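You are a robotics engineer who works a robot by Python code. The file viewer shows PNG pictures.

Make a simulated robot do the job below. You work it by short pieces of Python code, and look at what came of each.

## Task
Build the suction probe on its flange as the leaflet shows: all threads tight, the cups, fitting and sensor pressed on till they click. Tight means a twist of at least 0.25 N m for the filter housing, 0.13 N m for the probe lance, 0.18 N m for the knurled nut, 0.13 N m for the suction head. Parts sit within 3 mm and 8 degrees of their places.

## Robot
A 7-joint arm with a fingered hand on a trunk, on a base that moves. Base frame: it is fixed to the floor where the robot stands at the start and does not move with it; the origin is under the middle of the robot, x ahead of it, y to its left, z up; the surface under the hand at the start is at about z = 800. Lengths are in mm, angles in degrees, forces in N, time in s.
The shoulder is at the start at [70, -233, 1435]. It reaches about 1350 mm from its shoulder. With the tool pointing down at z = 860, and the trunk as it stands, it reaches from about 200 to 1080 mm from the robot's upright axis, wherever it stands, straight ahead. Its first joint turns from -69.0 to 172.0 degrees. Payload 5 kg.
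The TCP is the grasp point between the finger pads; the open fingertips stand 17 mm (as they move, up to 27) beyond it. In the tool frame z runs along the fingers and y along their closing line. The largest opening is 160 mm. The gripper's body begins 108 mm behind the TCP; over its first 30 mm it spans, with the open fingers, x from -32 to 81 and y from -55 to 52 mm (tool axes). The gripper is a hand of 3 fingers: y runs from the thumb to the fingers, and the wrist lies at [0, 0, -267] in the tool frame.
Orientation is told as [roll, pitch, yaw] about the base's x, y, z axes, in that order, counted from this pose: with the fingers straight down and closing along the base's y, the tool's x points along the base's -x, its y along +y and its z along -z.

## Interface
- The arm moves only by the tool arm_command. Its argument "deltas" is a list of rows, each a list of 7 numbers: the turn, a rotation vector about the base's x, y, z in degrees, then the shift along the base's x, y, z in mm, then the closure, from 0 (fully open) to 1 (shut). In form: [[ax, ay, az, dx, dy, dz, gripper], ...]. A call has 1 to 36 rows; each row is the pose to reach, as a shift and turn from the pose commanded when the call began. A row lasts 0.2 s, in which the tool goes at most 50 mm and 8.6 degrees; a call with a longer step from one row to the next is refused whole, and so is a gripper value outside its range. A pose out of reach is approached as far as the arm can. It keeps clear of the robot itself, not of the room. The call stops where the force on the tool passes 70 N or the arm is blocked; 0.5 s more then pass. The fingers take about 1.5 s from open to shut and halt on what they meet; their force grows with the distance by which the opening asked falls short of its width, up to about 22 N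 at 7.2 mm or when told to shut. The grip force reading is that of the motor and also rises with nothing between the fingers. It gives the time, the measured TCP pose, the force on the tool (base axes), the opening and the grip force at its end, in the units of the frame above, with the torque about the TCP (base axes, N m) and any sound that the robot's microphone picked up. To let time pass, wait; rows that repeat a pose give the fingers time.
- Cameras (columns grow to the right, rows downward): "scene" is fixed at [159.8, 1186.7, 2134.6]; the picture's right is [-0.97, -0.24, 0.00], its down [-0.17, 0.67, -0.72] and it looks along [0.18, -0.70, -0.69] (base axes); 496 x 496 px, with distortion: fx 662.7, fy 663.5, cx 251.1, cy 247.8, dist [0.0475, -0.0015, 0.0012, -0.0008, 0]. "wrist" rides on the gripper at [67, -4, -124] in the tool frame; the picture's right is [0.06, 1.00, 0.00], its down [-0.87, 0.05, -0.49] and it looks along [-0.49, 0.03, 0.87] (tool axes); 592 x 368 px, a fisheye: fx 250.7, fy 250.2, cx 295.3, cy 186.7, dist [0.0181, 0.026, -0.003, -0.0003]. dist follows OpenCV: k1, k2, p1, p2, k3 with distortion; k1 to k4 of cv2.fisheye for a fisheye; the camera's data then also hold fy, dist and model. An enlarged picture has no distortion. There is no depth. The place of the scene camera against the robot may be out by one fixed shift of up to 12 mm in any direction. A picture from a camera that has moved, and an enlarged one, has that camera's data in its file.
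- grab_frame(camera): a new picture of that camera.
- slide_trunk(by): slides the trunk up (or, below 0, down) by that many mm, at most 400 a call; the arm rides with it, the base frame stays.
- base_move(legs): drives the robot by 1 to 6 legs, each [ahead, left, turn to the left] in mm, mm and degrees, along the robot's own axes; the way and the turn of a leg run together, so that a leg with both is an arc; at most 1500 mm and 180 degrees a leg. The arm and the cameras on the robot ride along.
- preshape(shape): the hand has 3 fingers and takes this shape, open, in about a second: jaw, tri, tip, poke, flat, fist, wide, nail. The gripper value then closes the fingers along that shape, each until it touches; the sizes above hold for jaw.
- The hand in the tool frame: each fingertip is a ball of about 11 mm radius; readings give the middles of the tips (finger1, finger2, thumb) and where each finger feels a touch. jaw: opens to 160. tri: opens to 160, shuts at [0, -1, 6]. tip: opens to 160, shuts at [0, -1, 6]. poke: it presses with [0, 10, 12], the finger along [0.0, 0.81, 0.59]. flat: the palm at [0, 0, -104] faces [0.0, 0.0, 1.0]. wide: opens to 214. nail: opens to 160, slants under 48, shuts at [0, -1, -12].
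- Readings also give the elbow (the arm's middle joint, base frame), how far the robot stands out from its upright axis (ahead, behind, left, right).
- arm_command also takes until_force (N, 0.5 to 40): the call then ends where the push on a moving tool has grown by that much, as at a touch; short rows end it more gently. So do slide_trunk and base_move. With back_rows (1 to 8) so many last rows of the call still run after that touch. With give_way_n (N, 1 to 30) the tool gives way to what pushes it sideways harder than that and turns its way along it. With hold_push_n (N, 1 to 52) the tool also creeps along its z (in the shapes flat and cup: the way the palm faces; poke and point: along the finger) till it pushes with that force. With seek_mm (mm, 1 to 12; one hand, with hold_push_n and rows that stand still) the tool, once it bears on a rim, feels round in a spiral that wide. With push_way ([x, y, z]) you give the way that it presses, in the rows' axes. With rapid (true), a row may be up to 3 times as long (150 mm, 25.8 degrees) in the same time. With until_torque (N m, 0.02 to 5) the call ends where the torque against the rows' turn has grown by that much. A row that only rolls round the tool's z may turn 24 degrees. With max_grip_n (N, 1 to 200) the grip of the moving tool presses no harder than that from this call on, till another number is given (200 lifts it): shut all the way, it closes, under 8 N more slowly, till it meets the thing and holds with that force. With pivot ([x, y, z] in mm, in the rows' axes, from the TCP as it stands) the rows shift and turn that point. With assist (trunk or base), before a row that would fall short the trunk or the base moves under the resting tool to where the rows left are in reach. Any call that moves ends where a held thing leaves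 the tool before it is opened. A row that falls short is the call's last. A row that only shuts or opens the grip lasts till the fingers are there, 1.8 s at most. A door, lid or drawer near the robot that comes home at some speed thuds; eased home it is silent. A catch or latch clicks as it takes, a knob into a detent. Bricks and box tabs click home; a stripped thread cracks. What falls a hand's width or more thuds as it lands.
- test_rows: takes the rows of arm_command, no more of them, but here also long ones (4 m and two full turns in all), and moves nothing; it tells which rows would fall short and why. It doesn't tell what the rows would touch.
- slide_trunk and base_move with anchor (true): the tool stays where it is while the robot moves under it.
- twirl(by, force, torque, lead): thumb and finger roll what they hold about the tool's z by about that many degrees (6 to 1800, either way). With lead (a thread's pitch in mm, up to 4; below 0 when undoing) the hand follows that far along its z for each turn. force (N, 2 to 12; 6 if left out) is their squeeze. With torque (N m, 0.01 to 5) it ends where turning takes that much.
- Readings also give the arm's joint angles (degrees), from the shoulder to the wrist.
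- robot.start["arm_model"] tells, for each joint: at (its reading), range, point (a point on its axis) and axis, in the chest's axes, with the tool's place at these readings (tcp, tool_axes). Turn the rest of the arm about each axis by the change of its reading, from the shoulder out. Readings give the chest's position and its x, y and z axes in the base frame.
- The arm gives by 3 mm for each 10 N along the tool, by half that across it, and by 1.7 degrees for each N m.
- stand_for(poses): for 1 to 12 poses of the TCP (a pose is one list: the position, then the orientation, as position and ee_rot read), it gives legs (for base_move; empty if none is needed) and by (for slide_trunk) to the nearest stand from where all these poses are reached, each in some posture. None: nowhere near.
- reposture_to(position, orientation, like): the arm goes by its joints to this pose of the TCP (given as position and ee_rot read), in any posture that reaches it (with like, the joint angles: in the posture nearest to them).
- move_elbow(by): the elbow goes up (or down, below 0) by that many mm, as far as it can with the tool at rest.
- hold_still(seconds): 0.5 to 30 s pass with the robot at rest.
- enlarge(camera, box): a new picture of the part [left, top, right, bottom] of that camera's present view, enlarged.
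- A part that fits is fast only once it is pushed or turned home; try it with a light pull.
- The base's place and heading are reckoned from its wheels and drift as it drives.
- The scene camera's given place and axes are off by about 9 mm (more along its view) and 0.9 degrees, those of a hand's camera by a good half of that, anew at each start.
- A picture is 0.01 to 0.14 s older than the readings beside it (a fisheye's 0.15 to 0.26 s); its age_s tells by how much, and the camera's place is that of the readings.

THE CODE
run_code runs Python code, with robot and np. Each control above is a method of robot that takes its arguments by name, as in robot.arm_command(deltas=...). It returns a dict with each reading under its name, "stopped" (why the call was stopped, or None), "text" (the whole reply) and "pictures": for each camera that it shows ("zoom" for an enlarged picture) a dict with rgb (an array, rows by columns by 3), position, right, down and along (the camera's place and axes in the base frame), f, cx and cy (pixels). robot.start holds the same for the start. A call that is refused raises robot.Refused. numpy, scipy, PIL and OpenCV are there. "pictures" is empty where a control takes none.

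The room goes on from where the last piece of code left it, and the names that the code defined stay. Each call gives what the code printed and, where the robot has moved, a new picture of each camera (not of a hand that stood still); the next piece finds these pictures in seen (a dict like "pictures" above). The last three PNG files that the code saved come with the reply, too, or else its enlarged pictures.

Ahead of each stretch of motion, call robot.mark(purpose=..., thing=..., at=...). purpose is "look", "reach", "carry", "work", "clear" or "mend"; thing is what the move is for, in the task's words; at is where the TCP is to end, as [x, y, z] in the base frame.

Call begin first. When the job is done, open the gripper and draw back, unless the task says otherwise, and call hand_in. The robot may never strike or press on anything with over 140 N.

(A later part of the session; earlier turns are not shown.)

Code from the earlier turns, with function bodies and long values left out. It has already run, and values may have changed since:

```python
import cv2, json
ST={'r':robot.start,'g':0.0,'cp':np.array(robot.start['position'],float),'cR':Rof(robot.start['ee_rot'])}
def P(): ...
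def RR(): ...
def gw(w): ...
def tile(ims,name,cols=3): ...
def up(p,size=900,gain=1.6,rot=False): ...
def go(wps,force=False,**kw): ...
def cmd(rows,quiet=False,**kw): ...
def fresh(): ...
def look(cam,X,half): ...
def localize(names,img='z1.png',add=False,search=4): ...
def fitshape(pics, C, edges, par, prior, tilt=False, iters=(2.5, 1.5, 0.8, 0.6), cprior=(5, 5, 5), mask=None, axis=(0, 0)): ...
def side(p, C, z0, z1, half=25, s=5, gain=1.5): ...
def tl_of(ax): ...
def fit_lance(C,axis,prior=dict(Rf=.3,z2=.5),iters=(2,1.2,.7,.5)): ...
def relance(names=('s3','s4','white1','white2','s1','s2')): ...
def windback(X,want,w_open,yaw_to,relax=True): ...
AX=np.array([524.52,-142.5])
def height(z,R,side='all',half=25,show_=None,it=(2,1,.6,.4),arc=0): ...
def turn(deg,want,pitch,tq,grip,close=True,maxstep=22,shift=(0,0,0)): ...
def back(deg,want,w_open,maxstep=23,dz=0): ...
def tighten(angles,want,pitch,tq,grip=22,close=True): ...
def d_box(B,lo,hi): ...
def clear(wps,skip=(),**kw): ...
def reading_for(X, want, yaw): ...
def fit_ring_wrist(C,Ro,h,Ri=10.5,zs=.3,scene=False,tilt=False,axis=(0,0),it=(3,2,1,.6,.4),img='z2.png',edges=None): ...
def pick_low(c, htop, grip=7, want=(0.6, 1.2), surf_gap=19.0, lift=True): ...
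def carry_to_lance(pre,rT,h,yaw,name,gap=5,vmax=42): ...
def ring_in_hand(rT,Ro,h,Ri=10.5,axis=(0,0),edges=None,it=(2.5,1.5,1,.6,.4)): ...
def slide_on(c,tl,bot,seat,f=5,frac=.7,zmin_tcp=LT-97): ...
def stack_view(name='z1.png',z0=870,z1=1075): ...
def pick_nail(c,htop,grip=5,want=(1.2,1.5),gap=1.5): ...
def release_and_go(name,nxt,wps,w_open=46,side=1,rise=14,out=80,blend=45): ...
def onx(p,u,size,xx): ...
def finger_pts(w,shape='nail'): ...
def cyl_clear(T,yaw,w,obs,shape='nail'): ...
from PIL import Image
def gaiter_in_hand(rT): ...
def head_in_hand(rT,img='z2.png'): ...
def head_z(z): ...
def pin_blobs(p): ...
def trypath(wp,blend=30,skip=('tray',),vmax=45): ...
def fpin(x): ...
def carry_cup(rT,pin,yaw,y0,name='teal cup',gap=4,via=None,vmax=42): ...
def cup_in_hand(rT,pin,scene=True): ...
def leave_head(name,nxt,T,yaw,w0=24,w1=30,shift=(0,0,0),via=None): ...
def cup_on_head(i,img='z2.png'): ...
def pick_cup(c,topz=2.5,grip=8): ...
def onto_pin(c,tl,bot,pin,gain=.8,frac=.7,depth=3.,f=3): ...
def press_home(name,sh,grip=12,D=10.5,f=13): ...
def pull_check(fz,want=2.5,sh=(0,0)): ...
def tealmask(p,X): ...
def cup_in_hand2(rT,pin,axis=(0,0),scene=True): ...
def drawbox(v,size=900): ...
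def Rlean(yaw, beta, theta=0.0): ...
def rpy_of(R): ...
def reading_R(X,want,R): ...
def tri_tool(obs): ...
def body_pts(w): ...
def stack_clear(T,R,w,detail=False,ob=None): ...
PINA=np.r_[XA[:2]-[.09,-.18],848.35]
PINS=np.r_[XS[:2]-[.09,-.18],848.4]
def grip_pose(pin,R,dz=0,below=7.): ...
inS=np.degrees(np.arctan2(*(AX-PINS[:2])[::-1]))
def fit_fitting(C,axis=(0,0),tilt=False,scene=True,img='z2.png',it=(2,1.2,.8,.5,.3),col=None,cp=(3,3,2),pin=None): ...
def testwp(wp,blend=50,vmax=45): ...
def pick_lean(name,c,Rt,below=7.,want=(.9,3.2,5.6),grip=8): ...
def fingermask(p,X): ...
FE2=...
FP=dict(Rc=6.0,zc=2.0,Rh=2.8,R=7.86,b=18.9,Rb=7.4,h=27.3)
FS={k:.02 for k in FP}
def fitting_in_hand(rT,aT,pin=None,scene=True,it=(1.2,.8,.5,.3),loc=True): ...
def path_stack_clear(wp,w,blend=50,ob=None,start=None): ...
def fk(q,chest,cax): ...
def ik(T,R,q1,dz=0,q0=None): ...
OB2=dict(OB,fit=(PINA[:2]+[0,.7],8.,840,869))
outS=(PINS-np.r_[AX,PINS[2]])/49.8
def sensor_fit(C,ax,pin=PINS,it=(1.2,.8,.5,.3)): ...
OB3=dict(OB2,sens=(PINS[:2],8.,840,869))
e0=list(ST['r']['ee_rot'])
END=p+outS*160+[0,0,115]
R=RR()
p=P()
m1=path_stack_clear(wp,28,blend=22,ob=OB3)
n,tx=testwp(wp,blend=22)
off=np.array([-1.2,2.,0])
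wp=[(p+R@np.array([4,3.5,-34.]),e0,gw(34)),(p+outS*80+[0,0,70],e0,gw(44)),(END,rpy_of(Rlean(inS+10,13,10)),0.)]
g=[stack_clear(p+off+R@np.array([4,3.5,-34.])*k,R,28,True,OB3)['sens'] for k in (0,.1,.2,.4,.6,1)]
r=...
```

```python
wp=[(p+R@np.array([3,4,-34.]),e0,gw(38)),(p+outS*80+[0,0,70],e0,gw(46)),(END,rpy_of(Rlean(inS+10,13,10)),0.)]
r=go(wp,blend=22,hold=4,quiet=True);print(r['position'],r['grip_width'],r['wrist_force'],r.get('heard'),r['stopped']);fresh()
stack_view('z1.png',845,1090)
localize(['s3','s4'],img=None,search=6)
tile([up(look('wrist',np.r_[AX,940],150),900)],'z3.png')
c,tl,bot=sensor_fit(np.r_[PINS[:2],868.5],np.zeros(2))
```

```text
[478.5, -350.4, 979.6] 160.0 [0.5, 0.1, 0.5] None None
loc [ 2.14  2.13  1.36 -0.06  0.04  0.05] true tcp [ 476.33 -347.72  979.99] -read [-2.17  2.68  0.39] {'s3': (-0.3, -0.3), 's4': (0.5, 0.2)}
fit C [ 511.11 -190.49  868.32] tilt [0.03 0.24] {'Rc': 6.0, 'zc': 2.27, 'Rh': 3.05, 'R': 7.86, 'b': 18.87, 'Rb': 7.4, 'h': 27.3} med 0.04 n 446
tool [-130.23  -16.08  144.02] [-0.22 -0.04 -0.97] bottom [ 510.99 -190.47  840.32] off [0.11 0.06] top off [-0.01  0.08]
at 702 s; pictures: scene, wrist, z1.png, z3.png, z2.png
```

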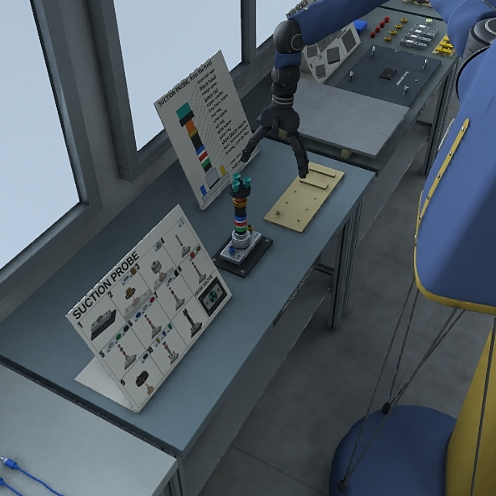

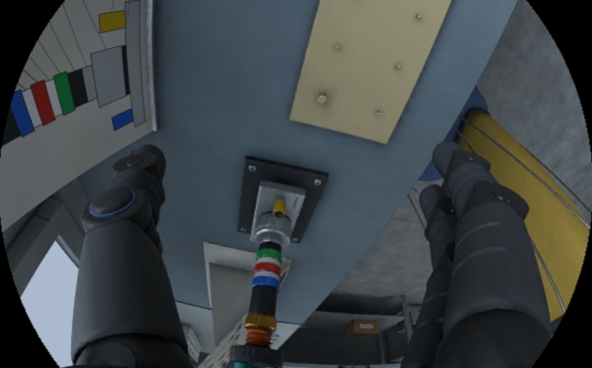

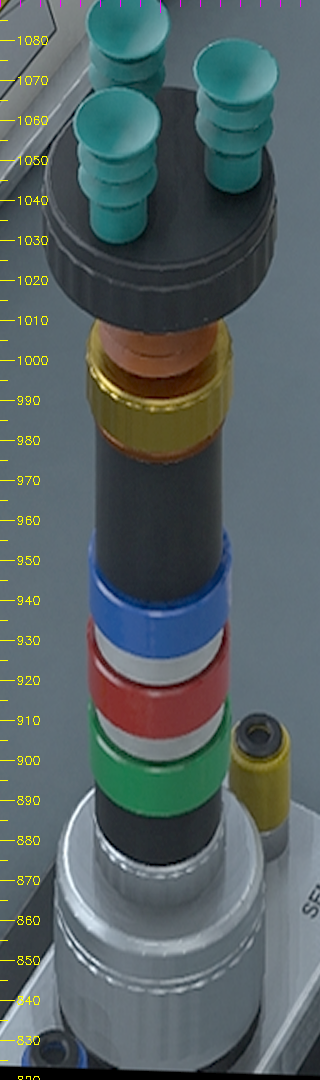

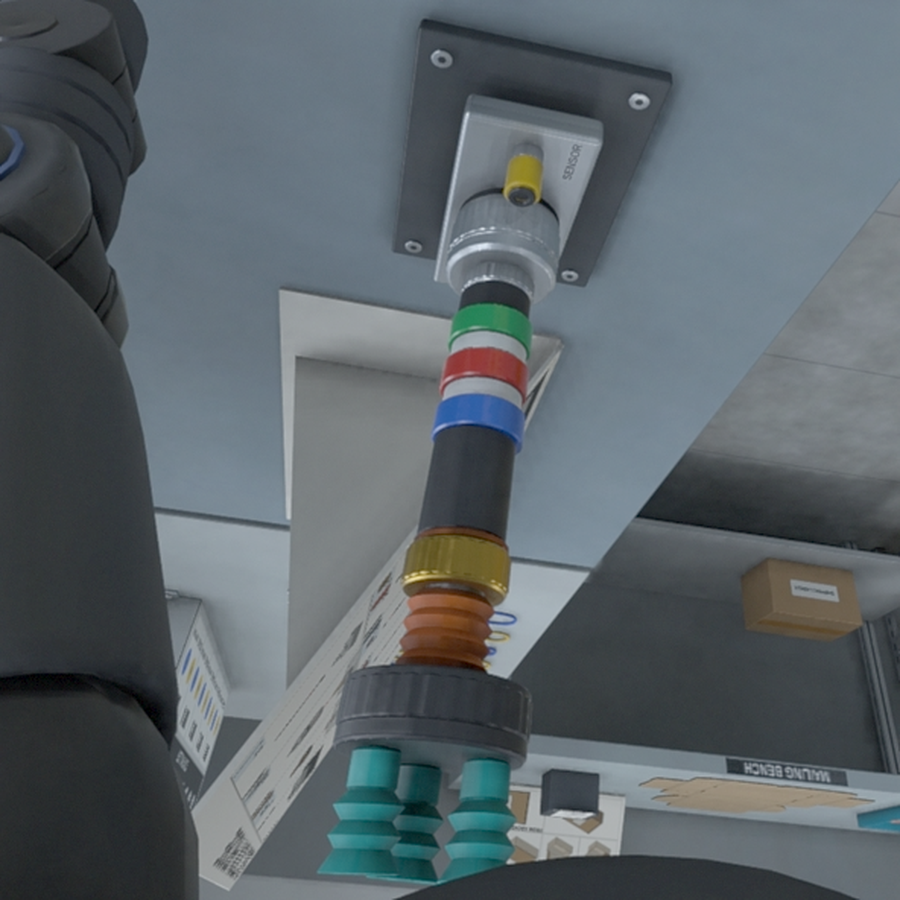

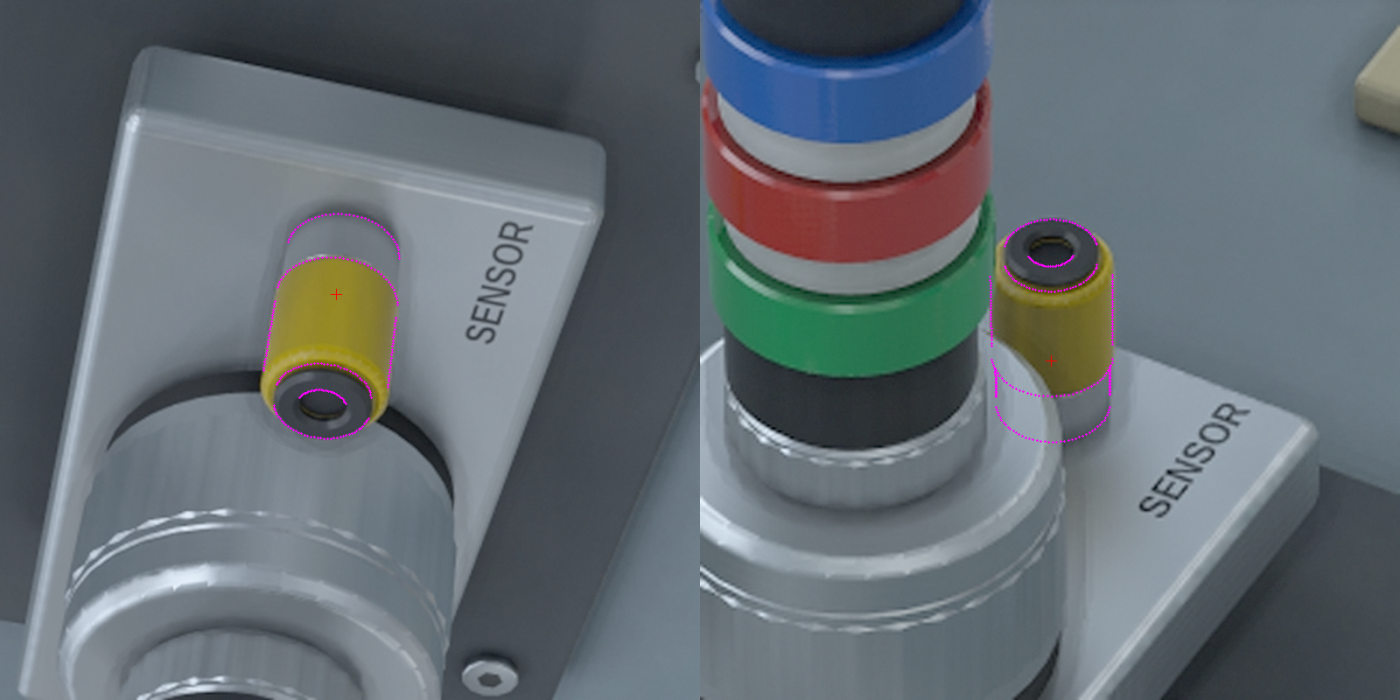

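```python
w=look('wrist',np.r_[AX,1010],60);tile([side(w,np.r_[AX,0],945,1075,half=40,s=7)],'z1.png')
for i in range(3): cup_on_head(i,None)
s=look('scene',PINA+[0,0,6],26)
cf,tf,_,vs=fitshape([s],np.r_[PINA[:2],868.5],FE2,FP,FS,cprior=(2,2,.3),iters=(1.2,.8,.5,.3),tilt=True);print('fitting',cf-PINA,tf)
print('head top',head_z(1046.3),'nut bottom',height(991.2,17.8,'near',arc=40))
l2=robot.enlarge(camera='scene',box=[145,45,310,285])['pictures']['zoom']['rgb']
Image.fromarray(cv2.resize((255*(np.asarray(l2)/255.)**.7).astype(np.uint8),(1000,1000),interpolation=cv2.INTER_CUBIC)).save('z2.png')
```

```text
fit C [ 536.44 -155.57 1071.77] tilt [-2.56 -1.09] {'R': 10.66, 'R1': 9.69, 'z1': 6.99, 'z2': 12.99, 'Rs': 6.94, 'h': 24.29} med 0.06 n 179
cup 0 top [ 536.44 -155.57 1071.77] tilt [-2.56 -1.09] bottom off [-0.05 -0.51]
fit C [ 530.58 -124.32 1071.83] tilt [-1.36  0.55] {'R': 10.67, 'R1': 9.69, 'z1': 7.0, 'z2': 13.01, 'Rs': 6.94, 'h': 24.35} med 0.05 n 201
cup 1 top [ 530.58 -124.32 1071.83] tilt [-1.36  0.55] bottom off [0.03 0.07]
fit C [ 506.2  -147.8  1071.82] tilt [ 2.17 -1.42] {'R': 10.66, 'R1': 9.69, 'z1': 7.0, 'z2': 13.0, 'Rs': 6.94, 'h': 24.31} med 0.04 n 201
cup 2 top [ 506.2  -147.8  1071.82] tilt [ 2.17 -1.42] bottom off [ 0.2  -0.51]
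fit C [537.84 -94.15 868.49] tilt [-0.69 -0.57] {'Rc': 6.01, 'zc': 2.27, 'Rh': 3.05, 'R': 7.86, 'b': 18.87, 'Rb': 7.4, 'h': 27.3} med 0.05 n 296
fitting [-0.09  0.43 20.14] [-0.69 -0.57]
head top 1046.36 nut bottom 990.93
at 702 s; pictures: z1.png, z2.png
```

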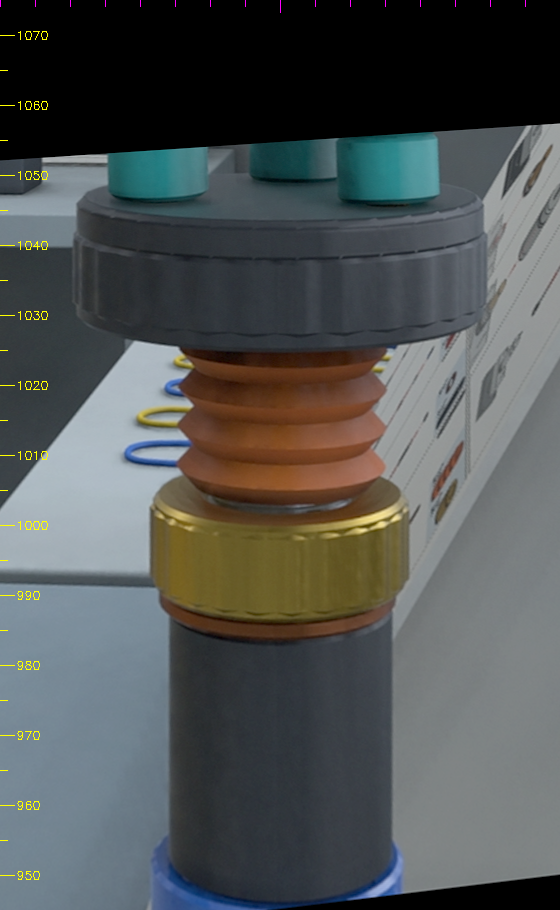

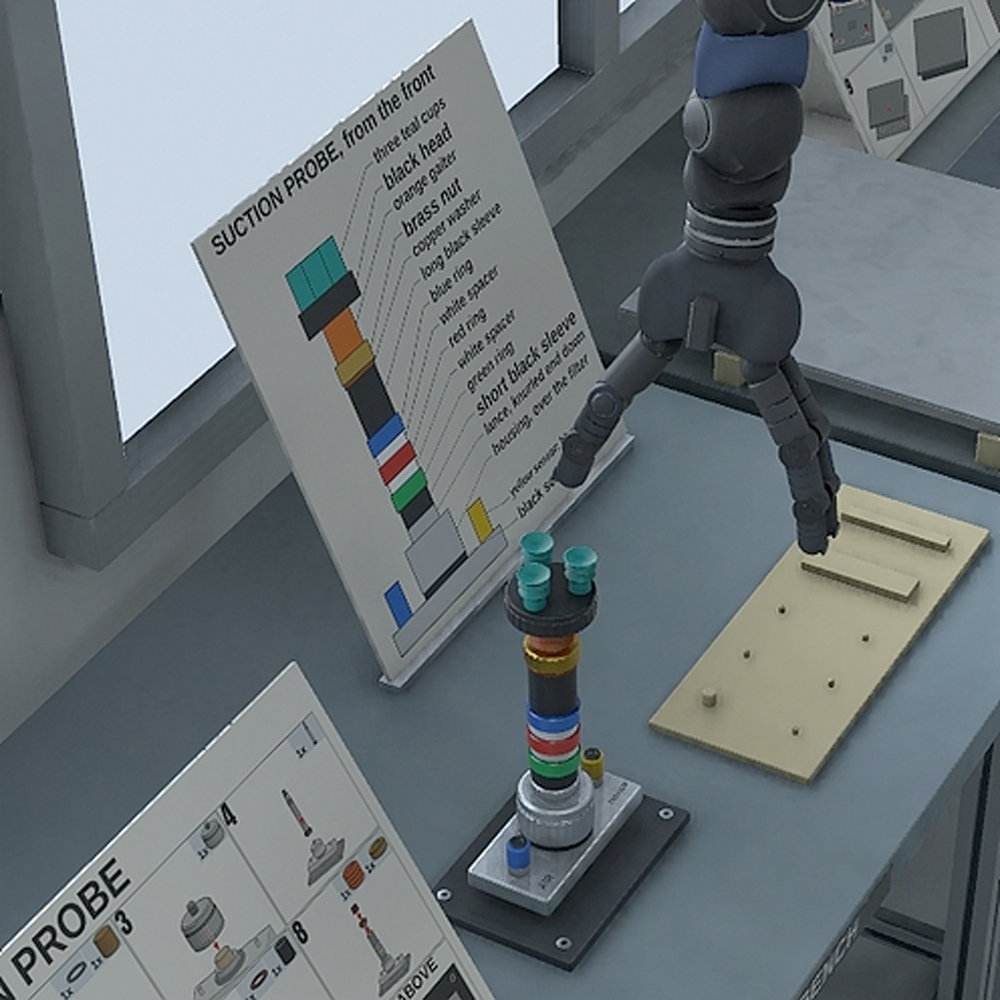

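Request:
hand_in()

```text
Handed in.
```

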